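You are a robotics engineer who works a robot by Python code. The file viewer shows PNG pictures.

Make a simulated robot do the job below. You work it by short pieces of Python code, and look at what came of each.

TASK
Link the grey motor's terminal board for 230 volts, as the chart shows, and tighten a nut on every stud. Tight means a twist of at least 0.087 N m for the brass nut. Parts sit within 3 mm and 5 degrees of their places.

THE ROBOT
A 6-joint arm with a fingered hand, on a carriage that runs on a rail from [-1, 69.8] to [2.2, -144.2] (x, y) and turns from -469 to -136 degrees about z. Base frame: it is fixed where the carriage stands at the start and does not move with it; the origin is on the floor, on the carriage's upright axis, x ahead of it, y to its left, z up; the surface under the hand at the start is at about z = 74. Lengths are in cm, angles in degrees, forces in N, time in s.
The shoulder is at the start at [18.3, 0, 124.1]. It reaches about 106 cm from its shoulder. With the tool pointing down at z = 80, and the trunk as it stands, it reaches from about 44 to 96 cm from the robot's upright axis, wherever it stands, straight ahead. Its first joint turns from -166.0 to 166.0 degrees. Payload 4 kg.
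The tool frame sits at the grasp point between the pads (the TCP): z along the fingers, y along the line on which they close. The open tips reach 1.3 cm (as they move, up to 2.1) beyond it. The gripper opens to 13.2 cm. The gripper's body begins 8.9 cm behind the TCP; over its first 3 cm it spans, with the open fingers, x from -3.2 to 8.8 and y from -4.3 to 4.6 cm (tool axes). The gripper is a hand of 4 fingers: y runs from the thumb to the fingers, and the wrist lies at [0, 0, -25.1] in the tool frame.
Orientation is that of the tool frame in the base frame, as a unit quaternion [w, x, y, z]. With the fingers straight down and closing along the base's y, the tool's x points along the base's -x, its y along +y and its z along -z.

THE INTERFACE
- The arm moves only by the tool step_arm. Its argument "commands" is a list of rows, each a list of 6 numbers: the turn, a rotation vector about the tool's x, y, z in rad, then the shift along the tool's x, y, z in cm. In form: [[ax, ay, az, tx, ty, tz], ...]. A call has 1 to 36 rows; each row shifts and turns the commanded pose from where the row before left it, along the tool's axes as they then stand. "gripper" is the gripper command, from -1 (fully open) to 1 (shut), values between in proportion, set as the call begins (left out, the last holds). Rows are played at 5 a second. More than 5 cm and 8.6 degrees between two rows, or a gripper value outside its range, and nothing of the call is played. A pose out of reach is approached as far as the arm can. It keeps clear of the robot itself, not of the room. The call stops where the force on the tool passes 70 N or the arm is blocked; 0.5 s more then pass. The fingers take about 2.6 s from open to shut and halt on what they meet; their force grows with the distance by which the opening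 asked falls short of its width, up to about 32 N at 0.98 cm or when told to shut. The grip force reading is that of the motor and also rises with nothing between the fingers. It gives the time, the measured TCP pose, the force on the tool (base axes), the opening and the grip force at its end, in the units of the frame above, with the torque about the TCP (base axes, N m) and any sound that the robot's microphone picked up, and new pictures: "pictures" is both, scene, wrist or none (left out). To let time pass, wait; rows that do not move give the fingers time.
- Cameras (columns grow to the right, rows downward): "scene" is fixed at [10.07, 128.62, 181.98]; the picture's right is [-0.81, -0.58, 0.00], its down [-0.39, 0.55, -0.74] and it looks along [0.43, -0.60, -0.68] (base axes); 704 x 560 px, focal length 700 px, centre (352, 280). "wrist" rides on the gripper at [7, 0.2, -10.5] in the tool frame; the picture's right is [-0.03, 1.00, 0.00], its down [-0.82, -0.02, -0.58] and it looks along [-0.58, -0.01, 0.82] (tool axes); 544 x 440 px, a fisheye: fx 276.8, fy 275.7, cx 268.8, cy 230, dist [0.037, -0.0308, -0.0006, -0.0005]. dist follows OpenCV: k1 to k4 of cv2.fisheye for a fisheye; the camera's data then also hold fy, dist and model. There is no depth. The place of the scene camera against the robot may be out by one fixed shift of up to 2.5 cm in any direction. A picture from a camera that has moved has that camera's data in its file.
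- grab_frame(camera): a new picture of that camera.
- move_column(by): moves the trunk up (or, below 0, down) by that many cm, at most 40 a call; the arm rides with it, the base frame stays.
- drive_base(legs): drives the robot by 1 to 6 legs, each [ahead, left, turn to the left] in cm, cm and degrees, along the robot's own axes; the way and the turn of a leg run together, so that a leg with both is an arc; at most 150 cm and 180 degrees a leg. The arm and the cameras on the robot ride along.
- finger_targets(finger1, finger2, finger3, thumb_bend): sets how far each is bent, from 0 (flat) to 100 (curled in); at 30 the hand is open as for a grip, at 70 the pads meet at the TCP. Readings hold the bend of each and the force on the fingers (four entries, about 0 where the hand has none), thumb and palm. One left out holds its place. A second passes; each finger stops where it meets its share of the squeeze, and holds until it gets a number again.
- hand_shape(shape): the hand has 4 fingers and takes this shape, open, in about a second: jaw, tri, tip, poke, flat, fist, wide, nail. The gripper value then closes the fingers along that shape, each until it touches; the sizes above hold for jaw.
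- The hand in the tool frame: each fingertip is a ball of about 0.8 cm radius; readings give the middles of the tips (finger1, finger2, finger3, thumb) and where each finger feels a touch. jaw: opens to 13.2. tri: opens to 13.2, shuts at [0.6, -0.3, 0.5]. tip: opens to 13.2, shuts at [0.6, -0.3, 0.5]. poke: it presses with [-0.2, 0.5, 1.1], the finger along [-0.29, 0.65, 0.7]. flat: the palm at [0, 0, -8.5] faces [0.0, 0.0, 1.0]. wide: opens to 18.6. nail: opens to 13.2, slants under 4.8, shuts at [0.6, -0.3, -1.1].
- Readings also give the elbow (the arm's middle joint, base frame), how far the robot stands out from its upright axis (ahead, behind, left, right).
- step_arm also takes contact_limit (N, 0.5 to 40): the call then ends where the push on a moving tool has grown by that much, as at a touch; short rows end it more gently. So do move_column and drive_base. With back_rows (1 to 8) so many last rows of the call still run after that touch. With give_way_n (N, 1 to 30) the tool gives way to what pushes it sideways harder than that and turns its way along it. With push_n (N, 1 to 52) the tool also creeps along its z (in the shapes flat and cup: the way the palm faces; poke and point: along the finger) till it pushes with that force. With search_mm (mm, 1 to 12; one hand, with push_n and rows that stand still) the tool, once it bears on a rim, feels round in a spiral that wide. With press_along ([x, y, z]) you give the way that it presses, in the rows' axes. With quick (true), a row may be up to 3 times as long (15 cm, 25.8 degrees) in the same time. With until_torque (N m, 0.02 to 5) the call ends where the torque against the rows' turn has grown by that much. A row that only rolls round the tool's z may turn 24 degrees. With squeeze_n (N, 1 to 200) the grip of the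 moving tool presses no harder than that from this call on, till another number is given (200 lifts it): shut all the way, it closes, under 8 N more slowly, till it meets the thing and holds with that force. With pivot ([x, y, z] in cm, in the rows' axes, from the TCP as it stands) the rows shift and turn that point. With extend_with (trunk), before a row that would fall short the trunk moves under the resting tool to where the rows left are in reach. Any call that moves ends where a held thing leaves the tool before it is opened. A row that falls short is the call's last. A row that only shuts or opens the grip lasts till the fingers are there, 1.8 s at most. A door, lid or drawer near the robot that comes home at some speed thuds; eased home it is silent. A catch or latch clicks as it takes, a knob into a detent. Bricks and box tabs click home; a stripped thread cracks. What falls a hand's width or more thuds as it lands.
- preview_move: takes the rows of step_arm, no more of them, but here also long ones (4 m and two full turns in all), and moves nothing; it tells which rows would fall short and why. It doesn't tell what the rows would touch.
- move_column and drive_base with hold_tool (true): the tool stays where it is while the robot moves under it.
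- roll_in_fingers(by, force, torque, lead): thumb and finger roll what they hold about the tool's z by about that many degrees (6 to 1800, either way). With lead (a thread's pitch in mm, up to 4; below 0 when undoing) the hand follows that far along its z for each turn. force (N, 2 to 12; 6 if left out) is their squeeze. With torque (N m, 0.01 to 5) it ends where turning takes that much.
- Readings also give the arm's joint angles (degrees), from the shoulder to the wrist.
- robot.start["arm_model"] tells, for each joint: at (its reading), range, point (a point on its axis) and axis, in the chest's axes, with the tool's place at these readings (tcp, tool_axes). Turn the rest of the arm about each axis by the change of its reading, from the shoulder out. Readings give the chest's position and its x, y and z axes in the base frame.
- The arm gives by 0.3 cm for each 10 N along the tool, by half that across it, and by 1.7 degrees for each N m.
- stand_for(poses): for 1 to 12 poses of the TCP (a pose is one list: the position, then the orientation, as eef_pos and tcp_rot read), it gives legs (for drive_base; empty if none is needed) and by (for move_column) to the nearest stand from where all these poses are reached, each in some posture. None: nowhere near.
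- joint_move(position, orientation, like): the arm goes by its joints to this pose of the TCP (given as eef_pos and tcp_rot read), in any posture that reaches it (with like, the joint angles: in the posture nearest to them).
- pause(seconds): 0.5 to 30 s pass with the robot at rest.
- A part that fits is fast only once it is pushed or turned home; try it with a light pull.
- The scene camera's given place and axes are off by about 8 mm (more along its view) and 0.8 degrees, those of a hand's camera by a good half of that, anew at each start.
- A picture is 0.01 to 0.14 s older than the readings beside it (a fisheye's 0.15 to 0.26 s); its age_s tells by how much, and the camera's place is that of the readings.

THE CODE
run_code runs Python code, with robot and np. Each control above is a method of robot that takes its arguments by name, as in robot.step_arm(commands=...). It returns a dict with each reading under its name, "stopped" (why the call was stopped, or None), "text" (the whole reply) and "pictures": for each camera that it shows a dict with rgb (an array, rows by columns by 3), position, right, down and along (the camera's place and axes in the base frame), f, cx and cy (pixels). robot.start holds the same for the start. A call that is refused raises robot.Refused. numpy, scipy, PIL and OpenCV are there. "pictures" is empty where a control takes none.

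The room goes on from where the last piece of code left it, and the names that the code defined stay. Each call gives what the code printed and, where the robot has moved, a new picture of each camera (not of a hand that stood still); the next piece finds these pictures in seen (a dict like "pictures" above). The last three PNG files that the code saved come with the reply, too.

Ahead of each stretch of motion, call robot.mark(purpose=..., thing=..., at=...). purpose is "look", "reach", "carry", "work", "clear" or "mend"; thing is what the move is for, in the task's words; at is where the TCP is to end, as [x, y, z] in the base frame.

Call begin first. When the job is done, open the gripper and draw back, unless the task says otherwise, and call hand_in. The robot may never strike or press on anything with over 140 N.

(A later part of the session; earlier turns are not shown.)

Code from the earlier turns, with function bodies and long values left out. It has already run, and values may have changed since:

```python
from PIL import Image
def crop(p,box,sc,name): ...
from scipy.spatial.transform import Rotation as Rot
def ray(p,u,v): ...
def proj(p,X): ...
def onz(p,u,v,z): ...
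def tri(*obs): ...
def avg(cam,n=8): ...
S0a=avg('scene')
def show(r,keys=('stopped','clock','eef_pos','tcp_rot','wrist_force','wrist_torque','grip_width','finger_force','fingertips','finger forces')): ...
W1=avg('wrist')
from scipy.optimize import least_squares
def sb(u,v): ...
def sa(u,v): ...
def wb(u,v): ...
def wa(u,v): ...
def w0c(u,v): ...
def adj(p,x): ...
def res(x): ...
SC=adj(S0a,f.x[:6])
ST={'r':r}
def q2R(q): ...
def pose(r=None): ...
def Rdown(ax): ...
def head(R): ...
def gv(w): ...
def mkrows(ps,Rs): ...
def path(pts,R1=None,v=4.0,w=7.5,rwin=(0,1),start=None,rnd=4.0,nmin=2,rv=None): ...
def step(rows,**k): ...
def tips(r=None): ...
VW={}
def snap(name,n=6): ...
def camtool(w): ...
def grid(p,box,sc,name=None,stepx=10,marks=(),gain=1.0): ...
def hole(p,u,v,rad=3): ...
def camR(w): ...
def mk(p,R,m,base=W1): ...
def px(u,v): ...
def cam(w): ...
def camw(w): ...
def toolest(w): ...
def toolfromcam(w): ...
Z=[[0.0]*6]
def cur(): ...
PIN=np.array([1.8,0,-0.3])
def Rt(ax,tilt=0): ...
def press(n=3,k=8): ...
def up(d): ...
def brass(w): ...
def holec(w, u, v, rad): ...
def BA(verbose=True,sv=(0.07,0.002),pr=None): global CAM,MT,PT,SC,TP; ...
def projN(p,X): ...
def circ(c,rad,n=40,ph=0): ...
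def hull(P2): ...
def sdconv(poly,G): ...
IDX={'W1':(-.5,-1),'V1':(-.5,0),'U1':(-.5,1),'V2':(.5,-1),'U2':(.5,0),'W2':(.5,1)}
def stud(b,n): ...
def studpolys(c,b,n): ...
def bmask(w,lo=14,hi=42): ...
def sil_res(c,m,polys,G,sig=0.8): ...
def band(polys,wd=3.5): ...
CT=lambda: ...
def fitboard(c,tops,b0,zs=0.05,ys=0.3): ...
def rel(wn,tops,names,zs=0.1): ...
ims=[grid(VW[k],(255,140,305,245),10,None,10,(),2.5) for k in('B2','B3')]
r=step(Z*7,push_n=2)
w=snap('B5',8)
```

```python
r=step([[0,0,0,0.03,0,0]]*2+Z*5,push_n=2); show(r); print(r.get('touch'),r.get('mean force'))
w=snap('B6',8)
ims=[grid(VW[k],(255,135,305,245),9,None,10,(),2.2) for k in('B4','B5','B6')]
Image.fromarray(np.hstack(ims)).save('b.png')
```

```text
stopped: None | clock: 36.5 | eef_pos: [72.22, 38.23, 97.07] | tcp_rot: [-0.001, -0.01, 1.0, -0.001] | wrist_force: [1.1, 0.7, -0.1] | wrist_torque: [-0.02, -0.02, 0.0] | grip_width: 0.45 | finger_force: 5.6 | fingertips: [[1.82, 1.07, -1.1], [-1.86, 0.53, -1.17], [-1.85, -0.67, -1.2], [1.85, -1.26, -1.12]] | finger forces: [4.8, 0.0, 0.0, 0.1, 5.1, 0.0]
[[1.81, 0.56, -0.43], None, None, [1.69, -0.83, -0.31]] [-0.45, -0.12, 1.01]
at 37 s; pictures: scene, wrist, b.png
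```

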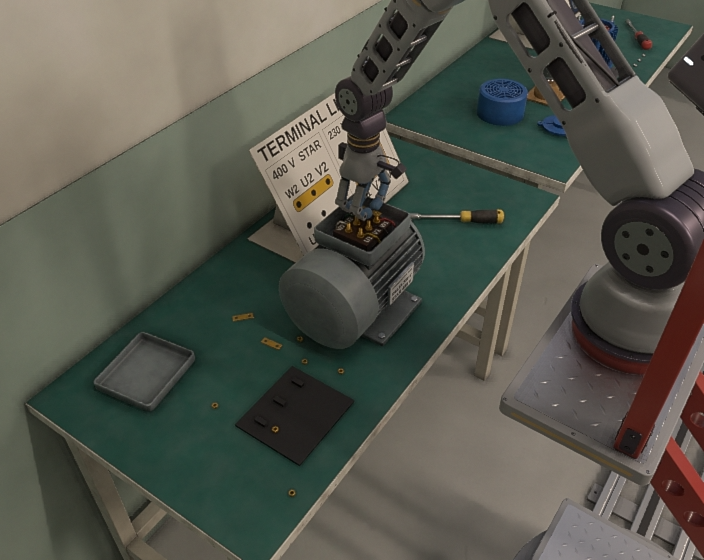

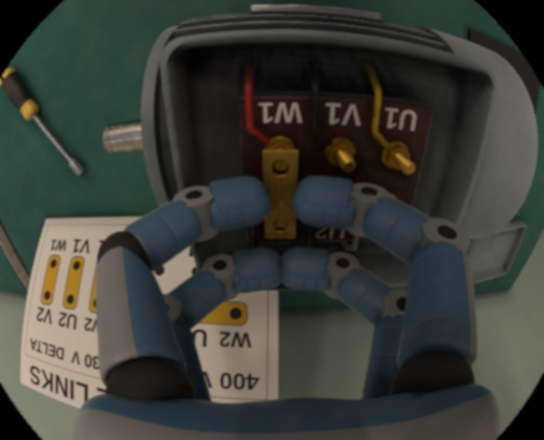

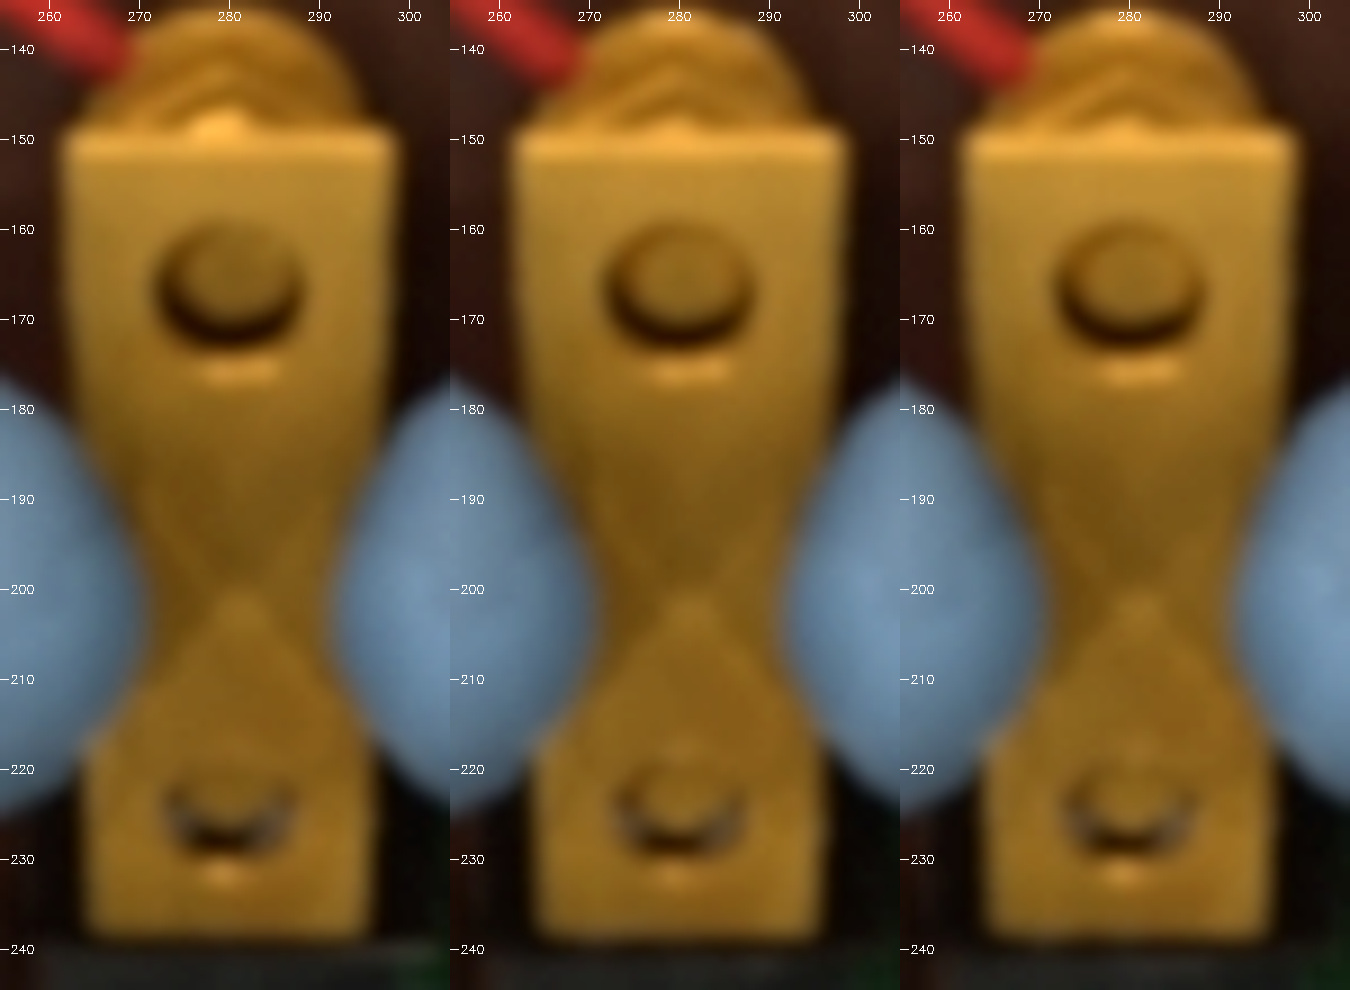

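```python
r=step([[0,0,0,0.05,0,0.0]]+[[0,0,0,0,0,0.1]]*5+Z,contact_limit=5.0); show(r); print(r.get('touch'),r.get('mean force'))
w=snap('B7',8)
ims=[grid(VW[k],(255,135,365,245),6,None,10,(),2.2) for k in('B6','B7')]
Image.fromarray(np.hstack(ims)).save('b.png')
```

```text
stopped: None | clock: 38.1 | eef_pos: [72.12, 38.17, 96.47] | tcp_rot: [-0.001, -0.01, 1.0, -0.001] | wrist_force: [0.3, -0.3, 0.3] | wrist_torque: [0.02, -0.03, -0.02] | grip_width: 0.44 | finger_force: 4.9 | fingertips: [[1.82, 1.07, -1.1], [-1.86, 0.53, -1.17], [-1.85, -0.67, -1.2], [1.85, -1.26, -1.12]] | finger forces: [4.6, 0.0, 0.0, 0.0, 5.0, 0.1]
[[1.97, 0.58, -0.41], None, None, [1.76, -0.83, -0.21]] None
at 38 s; pictures: scene, wrist, b.png
```

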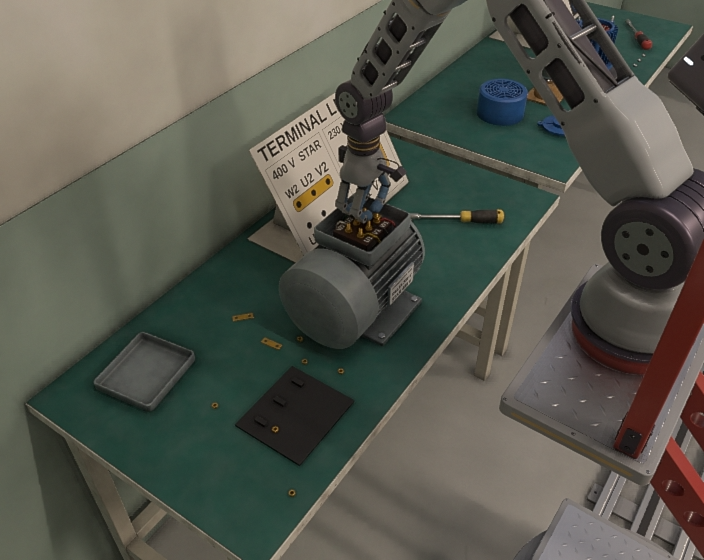

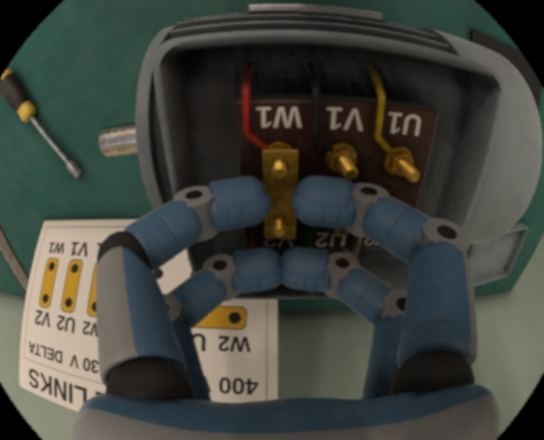

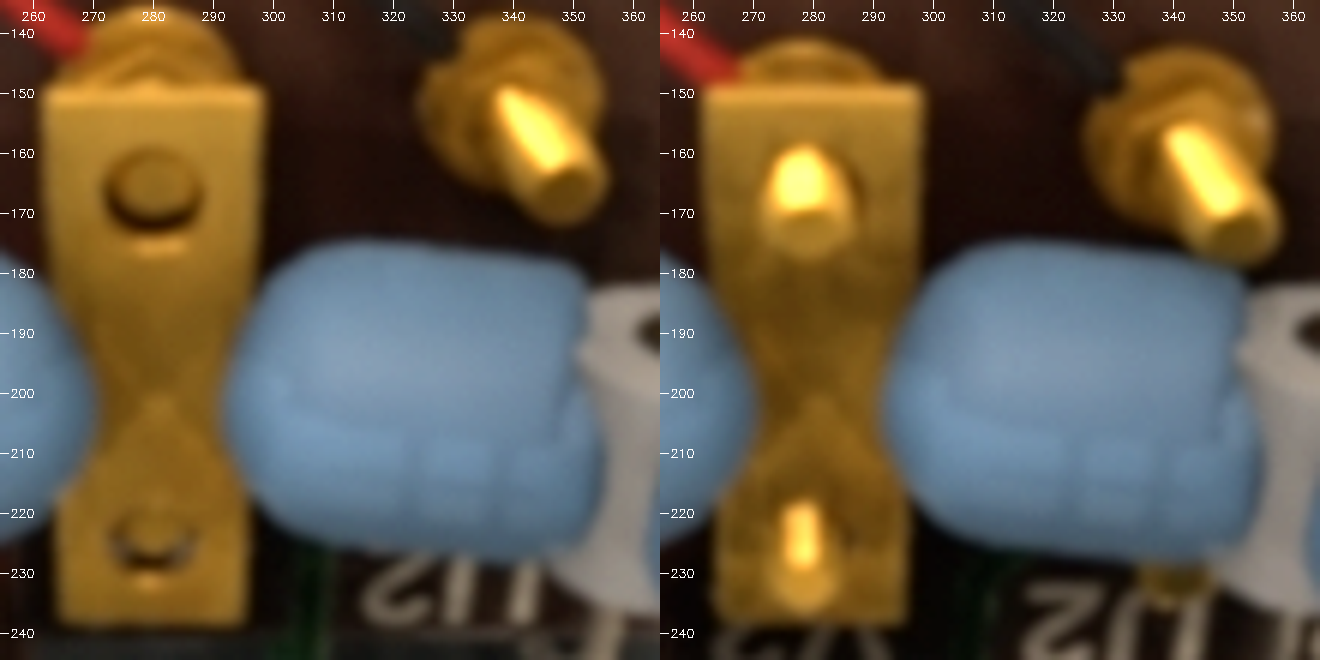

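```python
r=step([[0,0,0,0,-0.02,0.25]]*2+[[0,0,0,0,0,0.15]]*5+Z,contact_limit=4.0); show(r); print(r.get('touch'),r.get('mean force'))
w=snap('B8',6)
grid(w,(235,110,435,260),6,'b.png',20,[],1.8)
```

```text
stopped: stopped in row 5: the force on the tool changed by as much as was asked; the commanded pose now lies on the row's line, as far along as the tool got | clock: 39.6 | eef_pos: [72.09, 38.17, 95.97] | tcp_rot: [-0.001, -0.01, 1.0, -0.001] | wrist_force: [1.0, 0.1, 1.0] | wrist_torque: [-0.01, 0.01, 0.02] | grip_width: 0.45 | finger_force: 4.8 | fingertips: [[1.75, 1.24, -1.05], [-1.86, 0.53, -1.17], [-1.85, -0.67, -1.2], [1.8, -1.22, -1.09]] | finger forces: [4.5, 0.1, 0.0, 0.0, 5.0, 0.0]
[[1.91, 0.6, -0.4], None, None, [1.77, -0.83, -0.44]] None
at 40 s; pictures: scene, wrist, b.png
```

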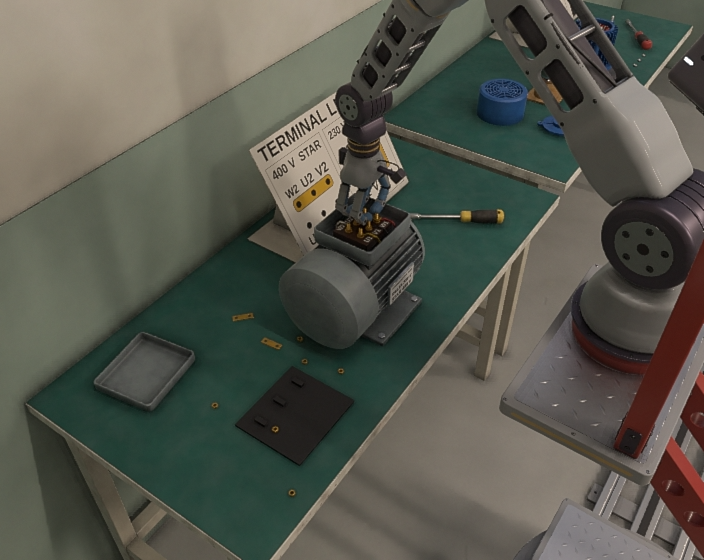

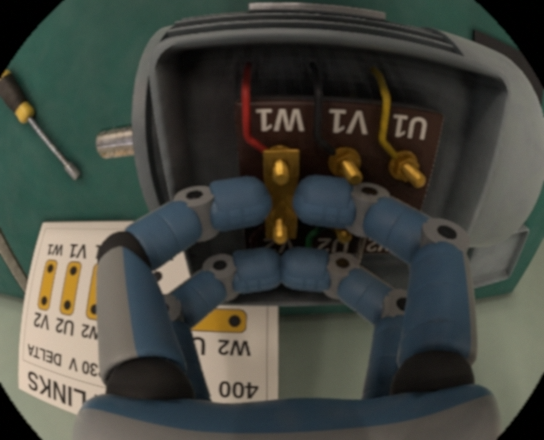

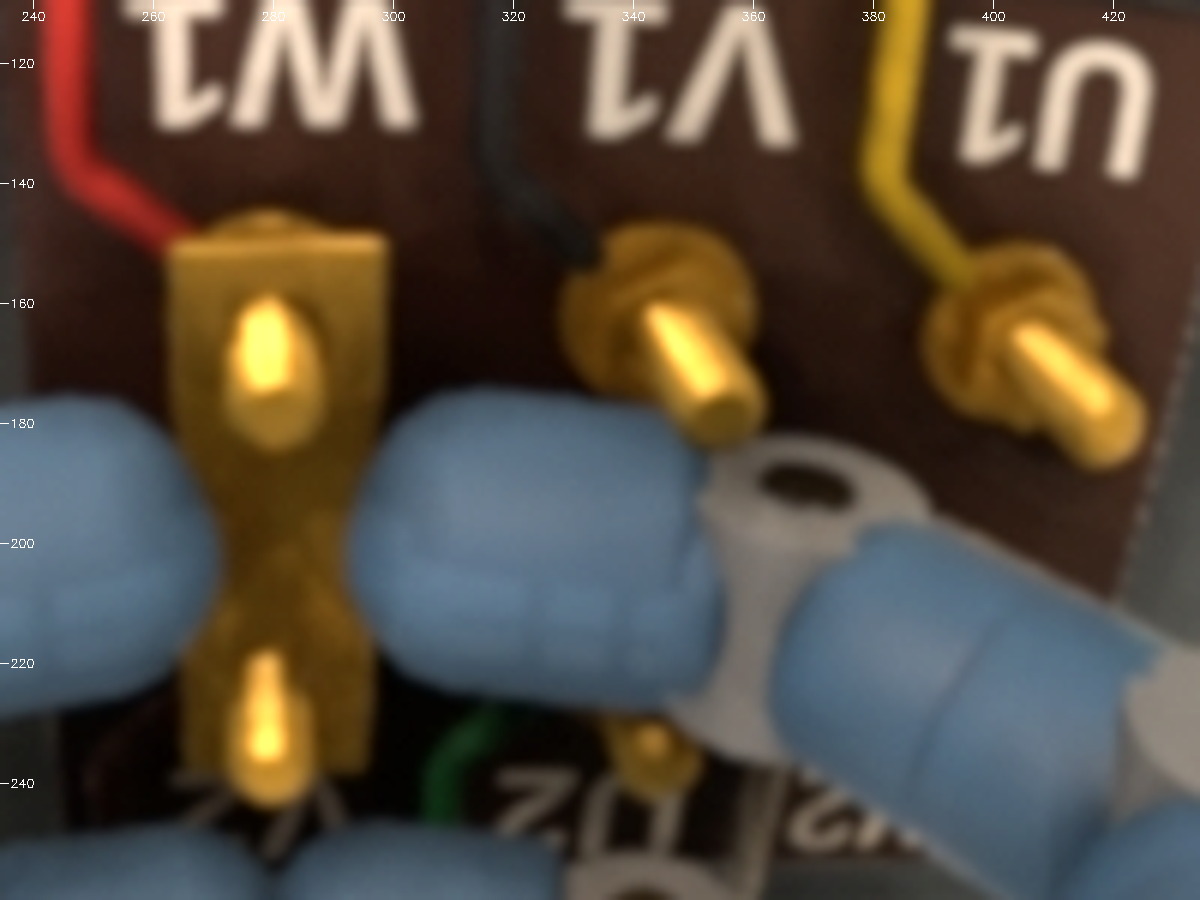

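```python
def ring(xc,zc,R,y,n=72):
    a=np.linspace(0,2*np.pi,n,endpoint=False); P3=np.c_[R*np.cos(a),np.full(n,y-40.87),R*np.sin(a)]
    return Rot.from_euler('z',0.8,degrees=True).apply(P3)+[xc,40.87,zc]
def drawm(w,c,box,sc,name,M,gain=1.5):
    grid(w,box,sc,name,20,[projN(c,ring(M[0],M[1],M[2],49.3)),projN(c,ring(M[0],M[1],M[2],M[3])),projN(c,ring(M[0],M[1],M[4],M[5]))],gain)
MM=[70.5,83.6,9.5,56.0,7.5,57.5]
drawm(S0a,SC,(260,230,410,370),7,'a.png',MM)
drawm(W1,CAM['W1'],(260,30,380,190),6,'b.png',MM)
drawm(VW['L3h'],CAM['L3h'],(0,0,220,220),4,'c.png',MM,2)
```

```text
at 40 s; pictures: a.png, b.png, c.png
```

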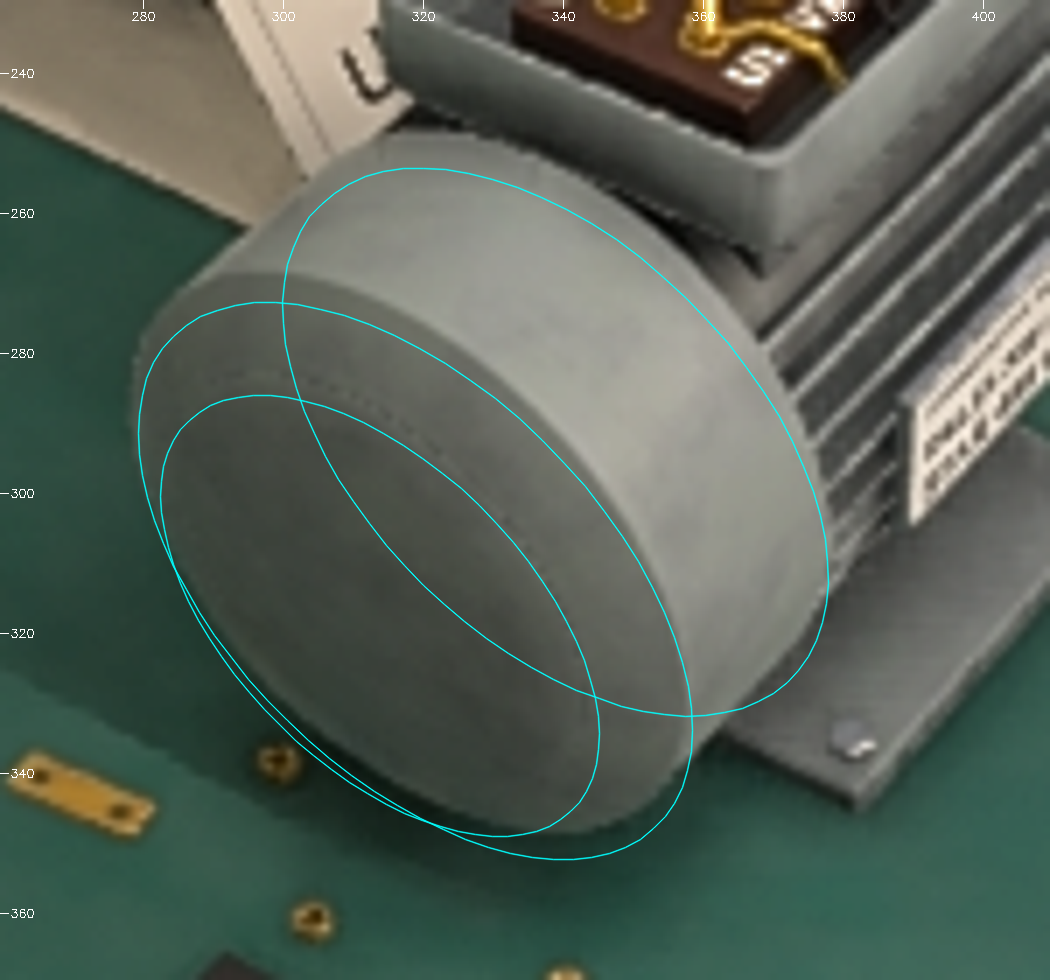

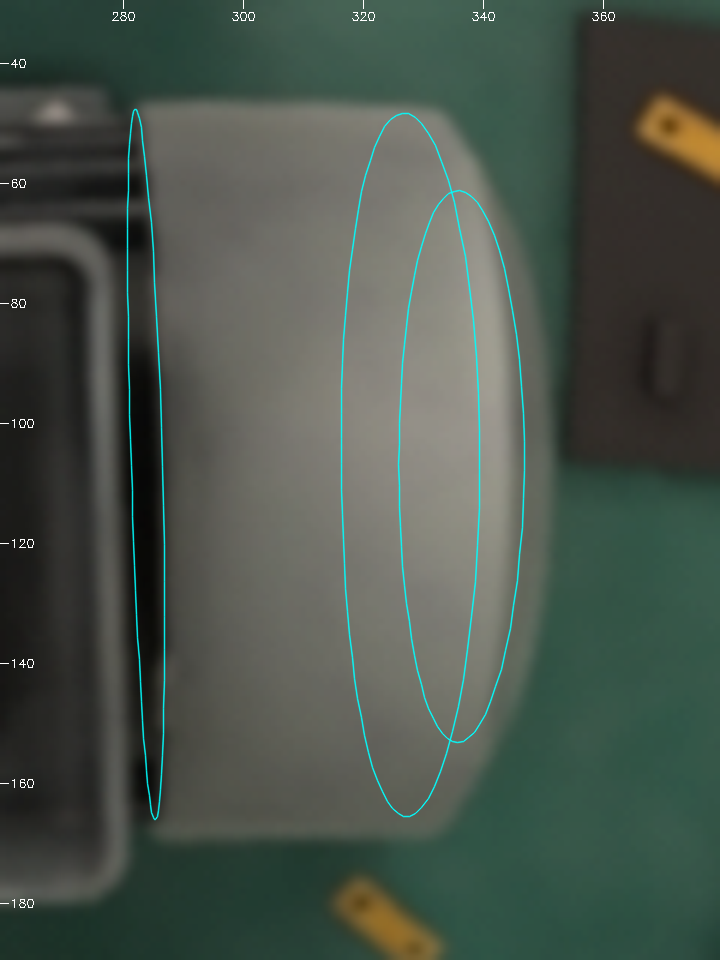

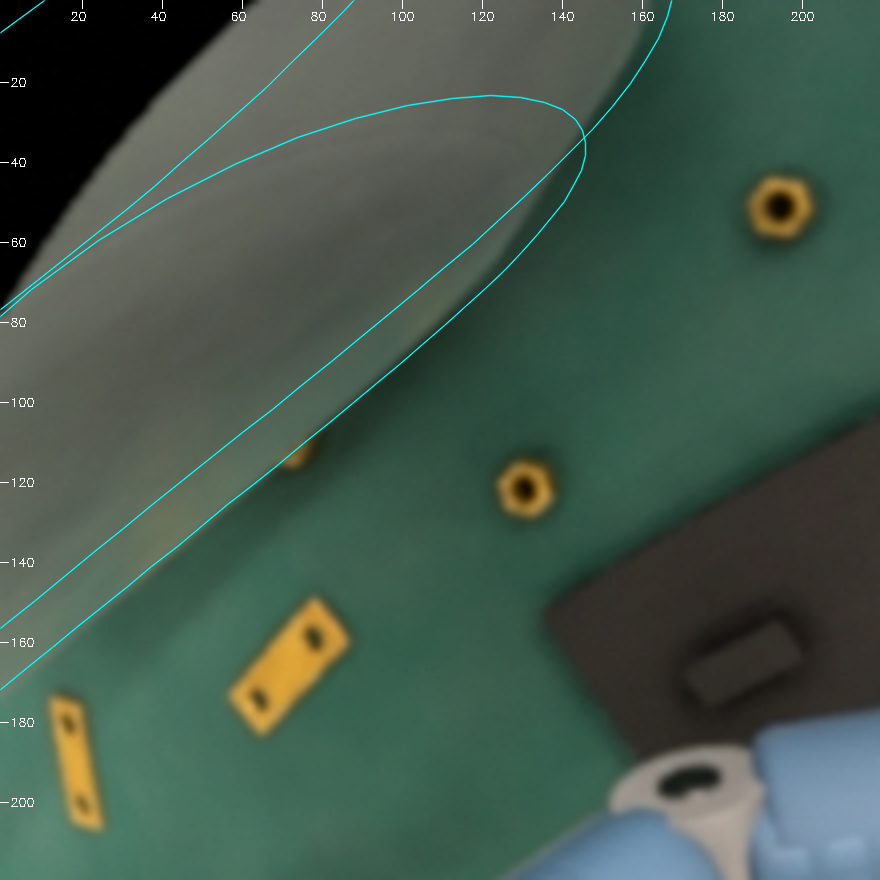

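```python
def dpoly(P2,pts):
    A=P2;Bq=np.roll(P2,-1,0);d=Bq-A;o=[]
    for p in pts:
        t=np.clip(((p-A)*d).sum(1)/(d*d).sum(1),0,1); o.append(np.linalg.norm(A+d*t[:,None]-p,axis=1).min())
    return np.array(o)
cs=lambda L,x0,y0,s:[np.array([x0+u/s-.5,y0+v/s-.5]) for u,v in L]
D=[(SC,1,cs([(270,272),(420,315),(550,420),(650,550),(692,690),(560,833),(132,400),(170,300)],260,230,7)),
   (SC,2,cs([(300,378),(440,445),(560,580),(605,700),(250,680),(380,785)],260,230,7)),
   (CAM['W1'],1,cs([(512,440),(440,110),(435,838),(505,300),(505,600)],260,30,6)),
   (CAM['W1'],2,cs([(557,450),(548,330),(545,620)],260,30,6)),
   (CAM['L3h'],2,cs([(280,460),(440,320),(100,610),(400,128)],0,0,4))]
def rs(M): return np.concatenate([dpoly(projN(c,ring(M[0],M[1],*((M[2],M[3]) if k==1 else (M[4],M[5])),n=200)),p) for c,k,p in D])
g=least_squares(rs,[70.5,84.5,9.6,56.4,7.5,58],loss='soft_l1'); MM=g.x; print(MM,g.fun.round(1))
drawm(S0a,SC,(260,230,410,370),7,'a.png',MM)
PT['n1']=onz(SC,*sb(598,243),74.4); print(PT['n1'])
```

```text
[70.364 85.132  9.525 56.318  7.279 57.858] [0.7 0.1 0.3 0.3 0.3 0.1 0.3 0.3 0.4 0.5 1.2 2.5 1.1 1.7 0.1 0.2 0.7 0.3 0.2 0.3 0.4 0.4 0.7 0.3 1.3 0.8]
[74.899 56.789 74.4  ]
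at 40 s; pictures: a.png
```

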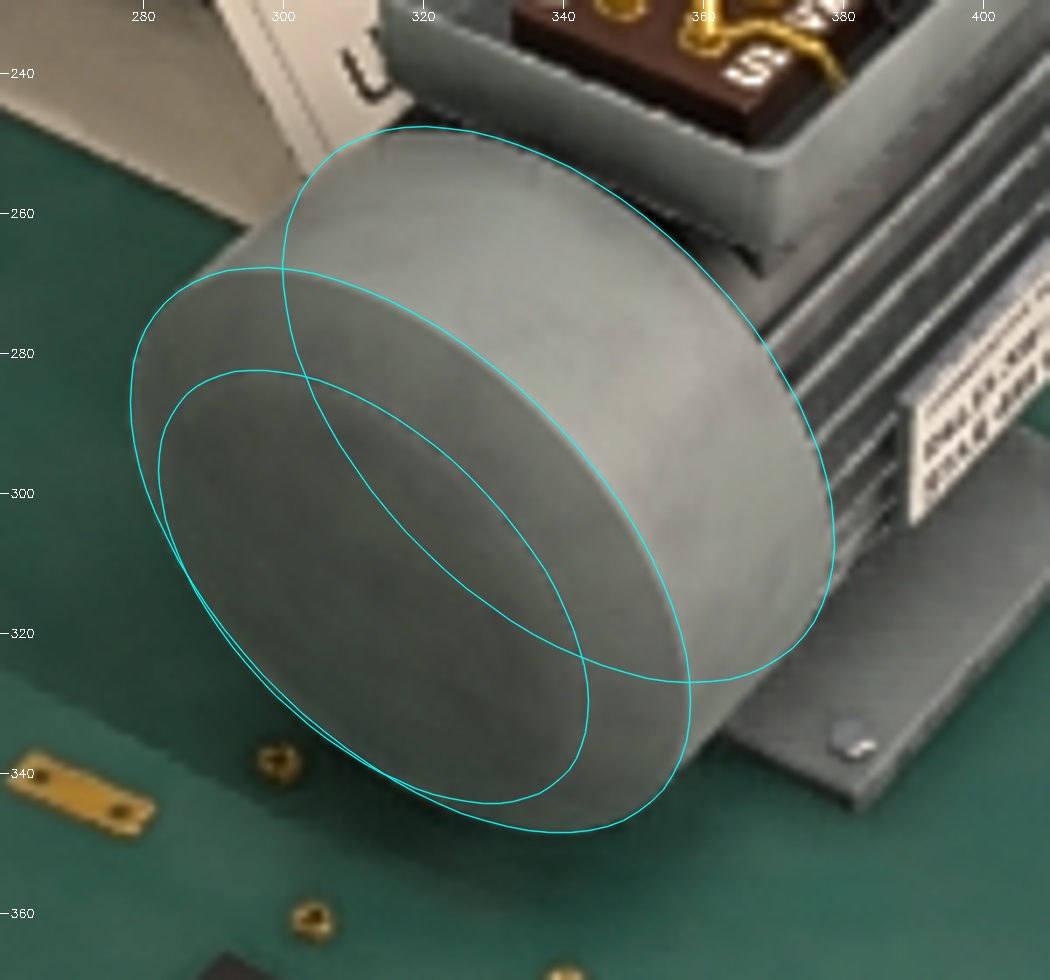

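```python
robot.mark(purpose='clear',thing='link',at=(pose()[0]+[0,0,2]).tolist())
r=step(Z*2+[up(0.5),up(1.0),up(1.0)],gripper=gv(1.7)); show(r)
w=snap('B9',6); c9=cam(w)
grid(w,(235,100,435,250),6,'b.png',20,[],1.8)
grid(avg('scene'),(330,180,400,250),14,'c.png',10,[],1.2)
```

```text
stopped: None | clock: 41.9 | eef_pos: [72.21, 38.16, 98.47] | tcp_rot: [-0.001, -0.01, 1.0, -0.001] | wrist_force: [-0.8, 0.3, 0.3] | wrist_torque: [0.0, 0.01, 0.0] | grip_width: 1.7 | finger_force: 0.0 | fingertips: [[1.8, 1.66, -1.15], [-1.77, 1.51, -1.09], [-1.86, -1.59, -1.1], [1.82, -1.77, -1.17]] | finger forces: [0.0, 0.0, 0.0, 0.1, 0.0, 0.0]
at 42 s; pictures: scene, wrist, b.png, c.png
```

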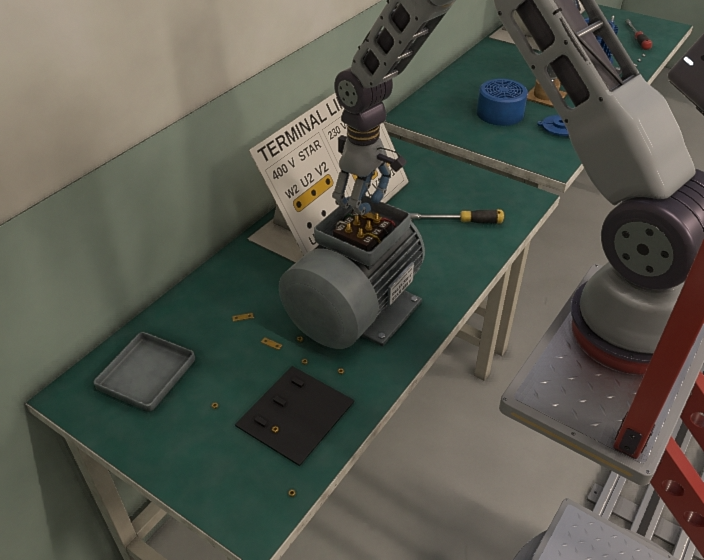

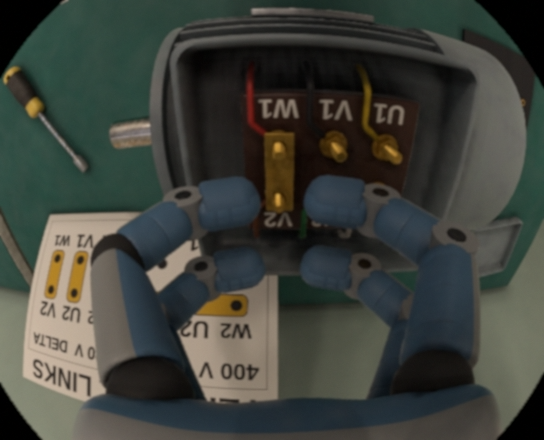

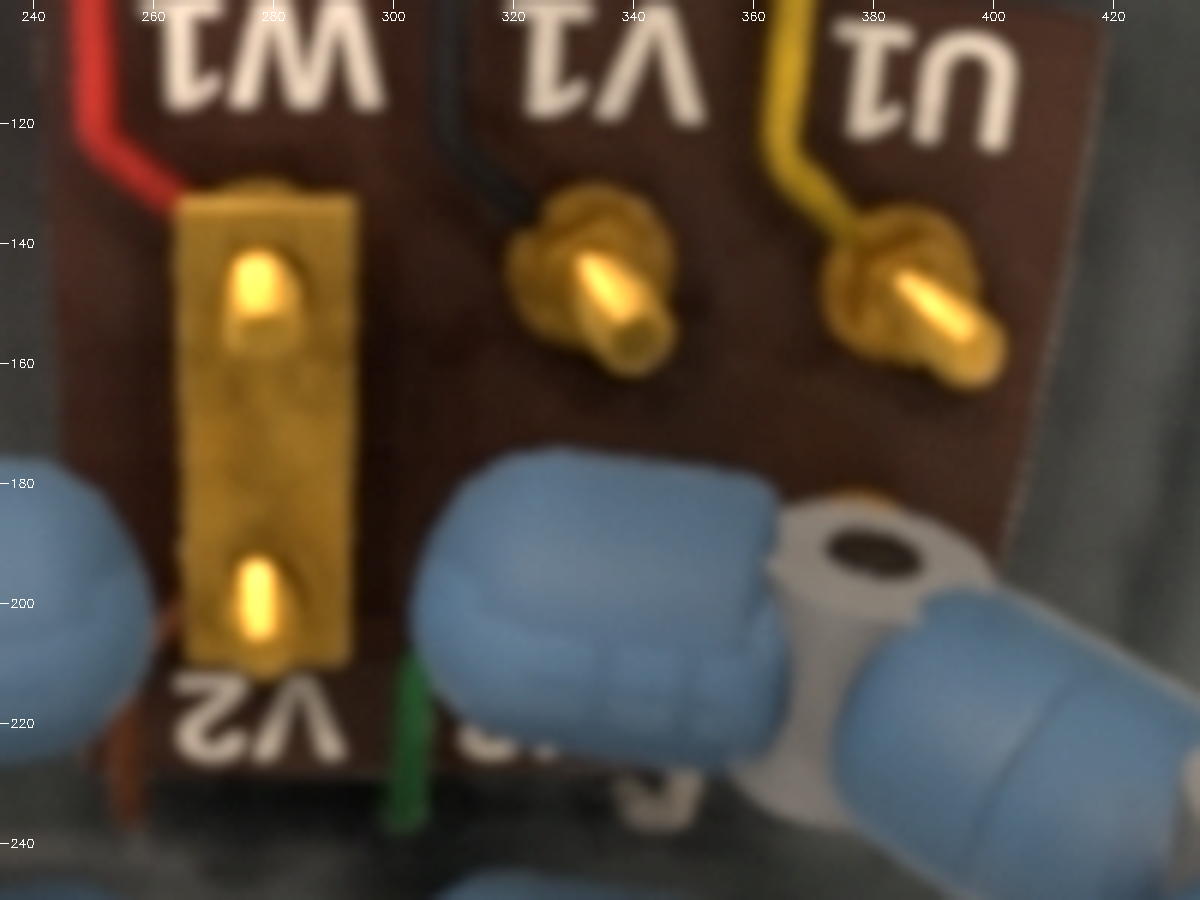

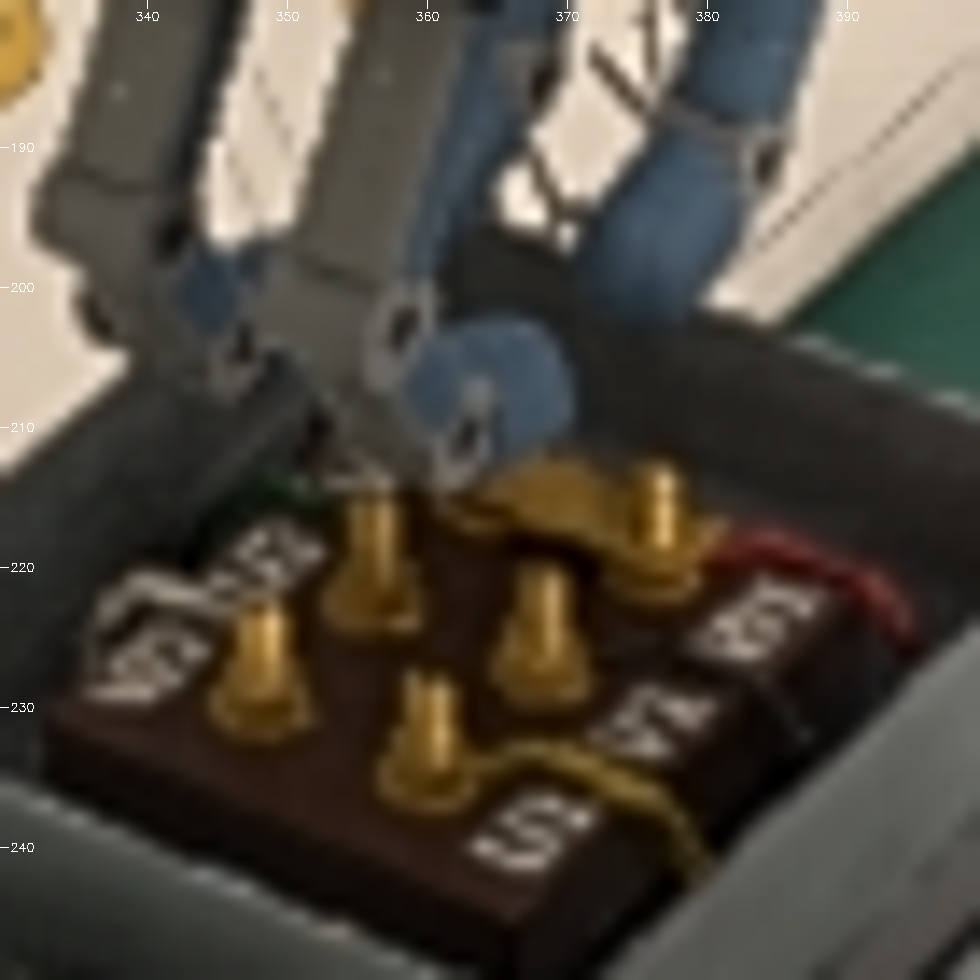

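```python
c=(PT['L1a']+PT['L1b'])/2; d=PT['L1a']-PT['L1b']; ax=np.degrees(np.arctan2(d[1],d[0]))%360
Rg=Rt(ax); tgt=np.r_[c[:2],75.8]-Rg.apply(PIN); p0=cur()[0]
rows=path([p0+[1,1,4],[tgt[0]+.5,tgt[1]+.5,101],tgt],Rg,v=4,start=cur(),rnd=7,rwin=(0.05,0.7))
print(len(rows),ax,robot.preview_move(commands=rows)['text'])
robot.mark(purpose='reach',thing='link',at=tgt.tolist())
r=step(rows+Z*2,gripper=gv(2.5)); show(r); print(tgt,cur()[0],r['joint angles'])
w=snap('L1h'); c1=cam(w)
def linkmeas(wn,guess,z):
    w=VW[wn]; c1=cam(w); o=[]; uvs=[]
    for g in guess:
        uv=proj(c1,g); rad=0.35*276/np.linalg.norm(g-c1['position'])
        uv=holec(w,*hole(w,*uv,rad=rad*1.3),rad); uvs.append(uv); o.append(onz(c1,*uv,z))
    d=o[0]-o[1]; print('holes',o,'len',np.linalg.norm(d))
    return (o[0]+o[1])/2,np.degrees(np.arctan2(d[1],d[0]))%360,uvs
c,ax,uvs=linkmeas('L1h',[PT['L1a'],PT['L1b']],74.12); print(c,ax)
grid(w,(160,90,400,300),4,'a.png',20,uvs,1.5)
```

```text
17 227.8744481608205 every row is in reach
fingertips at the last pose, as now bent (base frame): [[87.5, 59.8, 76.7], [89.9, 62.5, 76.7], [92.3, 60.3, 76.7], [90.0, 57.6, 76.7]]
stopped: None | clock: 45.8 | eef_pos: [90.0, 59.94, 75.53] | tcp_rot: [0.001, -0.405, 0.915, 0.002] | wrist_force: [0.1, -0.6, -0.4] | wrist_torque: [-0.01, 0.02, -0.02] | grip_width: 2.34 | finger_force: 0.0 | fingertips: [[1.81, 1.96, -1.13], [-1.76, 1.92, -1.15], [-1.84, -2.09, -1.1], [1.81, -2.0, -1.15]] | finger forces: [0.0, 0.1, 0.0, 0.0, 0.1, 0.1]
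[89.951 59.978 75.5  ] [89.974 59.979 75.521] [-9.2, 86.6, 0.0, 44.8, 0.3, 48.5, -128.7]
holes [array([87.89 , 57.569, 74.12 ]), array([89.73 , 59.663, 74.12 ])] len 2.7878129610524978
[88.81  58.616 74.12 ] 228.69933320466376
at 46 s; pictures: scene, wrist, a.png
```

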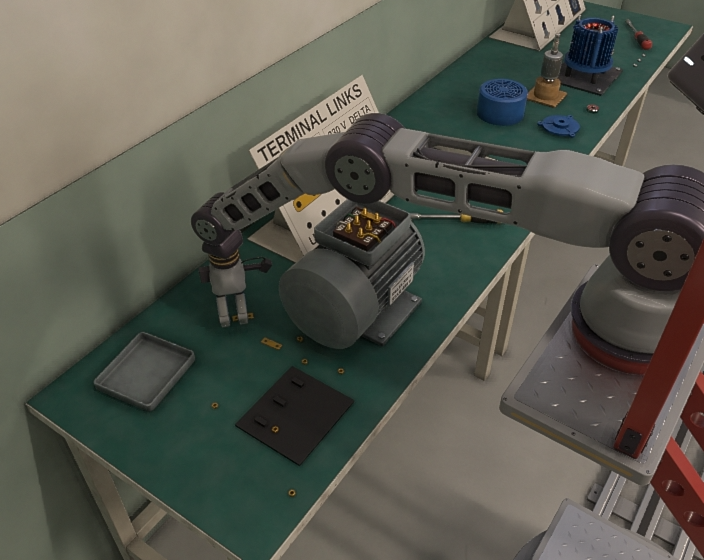

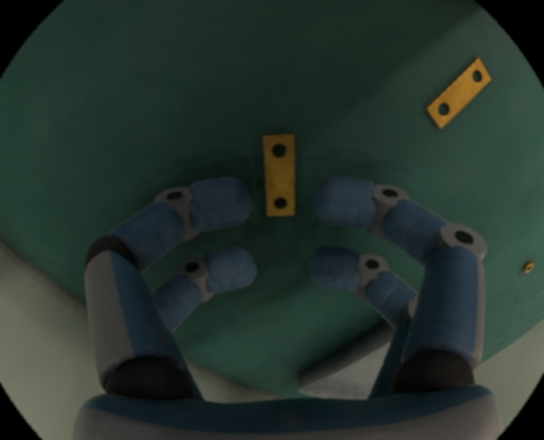

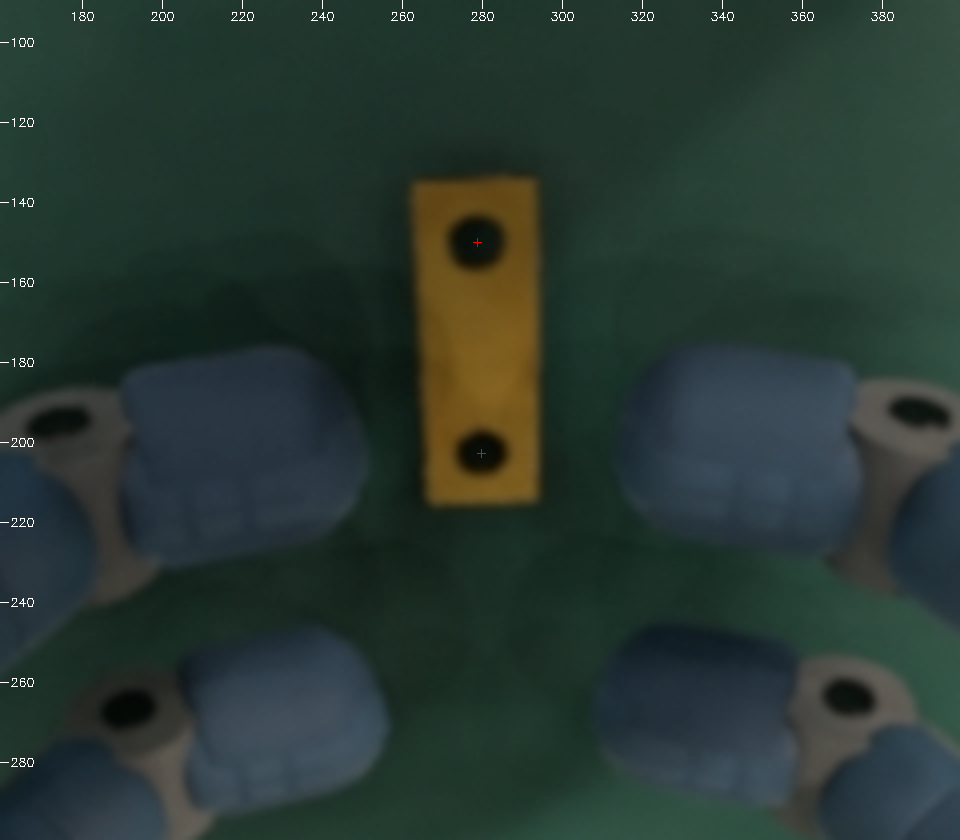

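```python
def pick(thing,c,ax,zs,wn,sq=5,nshut=6,lift=True):
    Rg=Rt(ax); tgt=np.r_[c[:2],zs+0.05]-Rg.apply(PIN)
    robot.mark(purpose='reach',thing=thing,at=tgt.tolist())
    r=step(path([tgt+[0,0,0.6],tgt],Rg,v=0.8,start=toolfromcam(VW[wn]),rwin=(0,.6),rnd=0.4),contact_limit=8); show(r,('stopped','eef_pos','wrist_force'))
    if not press(k=5): return False
    snap(wn+'p',3); print(ST['r'].get('touch'))
    r=step(Z*nshut,gripper=1,squeeze_n=sq,push_n=3); show(r); print(r.get('touch'))
    snap(wn+'c',3)
    if min(r['finger forces'][0],r['finger forces'][4])<3: return False
    if lift:
        robot.mark(purpose='carry',thing=thing,at=(pose()[0]+[0,0,3]).tolist())
        r=step([up(0.6),up(0.8),up(0.8),up(0.8)]); show(r); print(r.get('touch')); snap(wn+'l',6)
    return True
ok=pick('link',c,ax,73.93,'L1h'); print(ok)
Image.fromarray(np.hstack([grid(VW[k],(235,130,330,260),4,None,20,(),1.7) for k in('L1hp','L1hc','L1hl') if k in VW])).save('a.png')
```

```text
stopped: None | eef_pos: [90.01, 60.05, 73.95] | wrist_force: [0.1, 0.0, 0.6]
press [90.01, 60.19, 73.7] [-1.3, 0.2, 2.9] [-0.52, -0.25, 2.35] 48.2
[[1.85, 1.71, -0.25], [-1.67, 1.63, -0.31], [-1.63, -1.87, -0.39], [1.84, -1.94, -0.31]]
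stopped: None | clock: 49.7 | eef_pos: [90.05, 60.21, 73.71] | tcp_rot: [0.002, -0.412, 0.911, 0.001] | wrist_force: [-0.2, -0.4, 2.2] | wrist_torque: [-0.03, 0.05, 0.02] | grip_width: 0.53 | finger_force: 5.1 | fingertips: [[1.72, 1.05, -1.14], [-1.78, 0.64, -1.12], [-1.8, -0.68, -1.16], [1.76, -1.28, -1.08]] | finger forces: [5.6, 0.1, 0.0, 0.0, 5.6, 0.1]
[[1.83, 0.74, -0.5], None, None, [1.92, -0.79, -0.44]]
stopped: None | clock: 51.0 | eef_pos: [89.94, 60.14, 76.59] | tcp_rot: [0.002, -0.412, 0.911, 0.001] | wrist_force: [0.3, -0.2, -0.6] | wrist_torque: [0.0, 0.0, -0.01] | grip_width: 0.48 | finger_force: 4.8 | fingertips: [[1.82, 1.21, -1.13], [-1.78, 0.64, -1.12], [-1.72, -0.6, -1.16], [1.76, -1.28, -1.08]] | finger forces: [4.7, 0.0, 0.0, 0.0, 4.8, 0.0]
[[1.77, 0.61, -0.43], None, None, [1.78, -0.75, -0.34]]
True
at 51 s; pictures: scene, wrist, a.png
```

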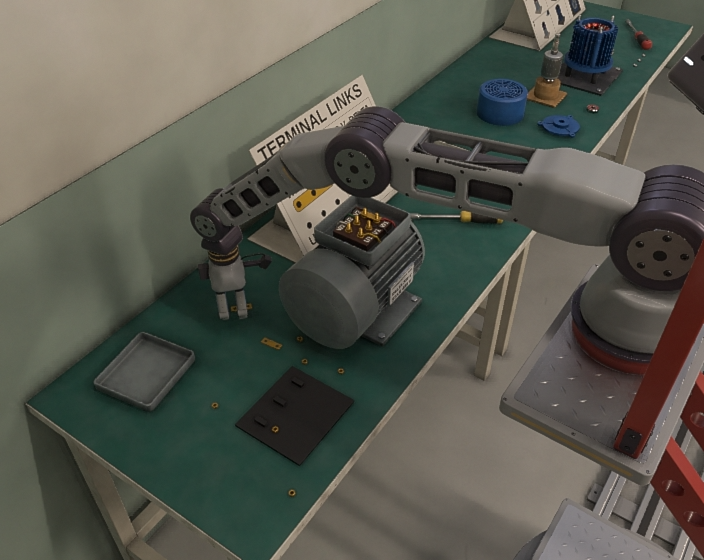

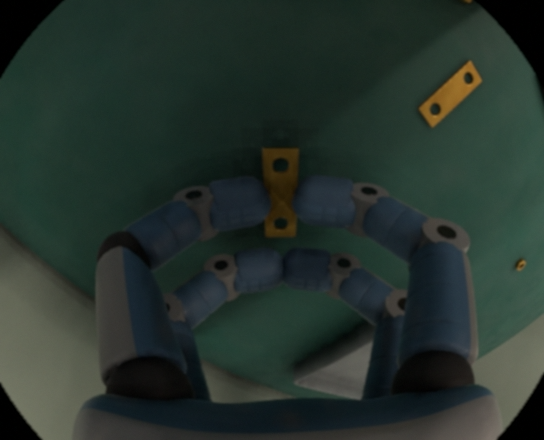

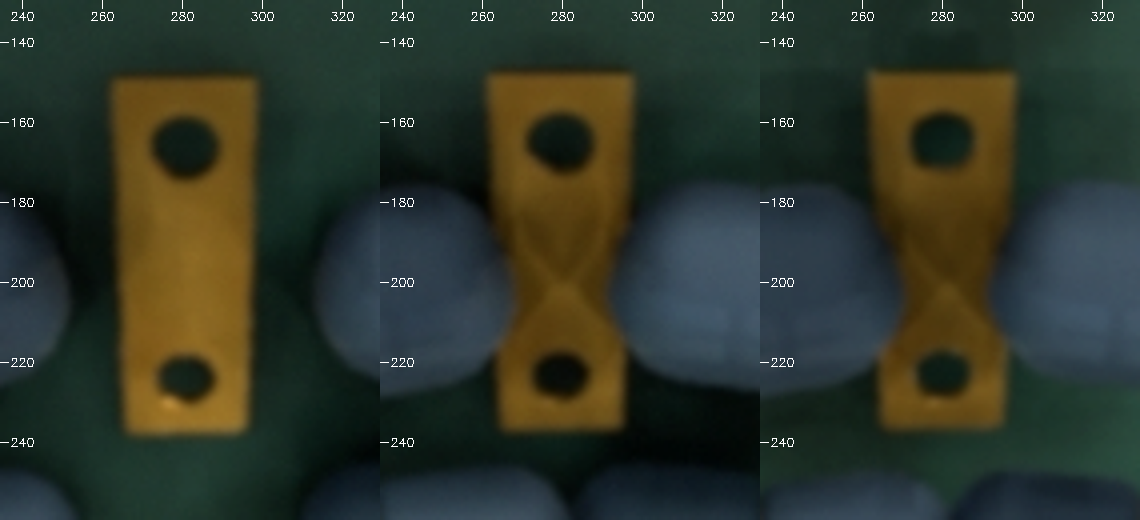

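```python
def heldlink(wn):
    w=VW[wn]; bb=brass(w); yy,xx=np.mgrid[:440,:544]; o=[]
    for (u,v,rad) in((280,165.5,8),(280,223.5,6.5)):
        c=np.array([u,v],float)
        for _ in range(6):
            d=np.hypot(xx-c[0],yy-c[1]); wt=np.clip((0.30-bb)/0.15,0,1)*(d<rad*1.25); c=np.array([(wt*xx).sum(),(wt*yy).sum()])/wt.sum()
        o.append(onz(CT(),*c,-0.43))
    d=o[0]-o[1]; print('held',o,np.linalg.norm(d)); return (o[0]+o[1])/2,np.degrees(np.arctan2(d[1],d[0]))
rel('B4',dict(V1=(348.3,165.8),U1=(408.3,167.5)),['W1','V2'])
rel('B7',dict(V1=(351,173.5),W1=(279,173.3),V2=(278.5,232.5)),['W1','V2'])
heldlink('J3l')
lc,ly=heldlink('L1hl')
B=np.array([70.47,40.87,0.9,97.3])
mid=(stud(B,'V1')+stud(B,'U2'))/2
Rg=Rt(180.9+ly); tgt=np.r_[mid,97.8]-Rg.apply([lc[0],lc[1],-0.33]); p0=cur()[0]
rows=path([[p0[0]-1,p0[1],102],[tgt[0],tgt[1],103],tgt],Rg,v=4,start=cur(),rnd=8,rwin=(0.25,0.85))
robot.mark(purpose='carry',thing='link',at=tgt.tolist())
r=step(rows+Z*2); show(r); print(tgt,cur()[0],len(rows))
w=snap('C1',8); c2=cam(w)
grid(w,(190,125,370,245),7,'a.png',10,[proj(c2,[*stud(B,n),B[3]]) for n in IDX],1.8)
```

```text
B4 [70.517 40.83   0.87  97.249] [-0.3 -1.2  0.3  1.3  0.5 -0.5] 
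 [[ 3.106 -0.047 -0.203]
 [ 0.306 -0.066 -0.207]]
B7 [70.41  40.803  0.789 97.391] [-0.6  0.4 -0.1 -0.5  0.7  0.1 -0.1  0.9] 
 [[ 3.071 -0.134 -0.978]
 [ 0.271 -0.156 -0.98 ]]
held [array([ 3.143, -0.1  , -0.43 ]), array([ 0.352, -0.104, -0.43 ])] 2.791299775316353
held [array([ 3.193, -0.071, -0.43 ]), array([ 0.448, -0.074, -0.43 ])] 2.745232974977172
stopped: None | clock: 54.8 | eef_pos: [72.35, 40.85, 97.58] | tcp_rot: [-0.001, -0.009, 1.0, -0.002] | wrist_force: [-0.2, 0.0, -0.4] | wrist_torque: [-0.01, 0.01, -0.01] | grip_width: 0.48 | finger_force: 4.9 | fingertips: [[1.82, 1.21, -1.13], [-1.78, 0.64, -1.12], [-1.72, -0.6, -1.16], [1.76, -1.28, -1.08]] | finger forces: [4.5, 0.0, 0.1, 0.1, 4.6, 0.1]
[72.289 40.973 97.47 ] [72.381 40.865 97.557] 17
at 55 s; pictures: scene, wrist, a.png
```

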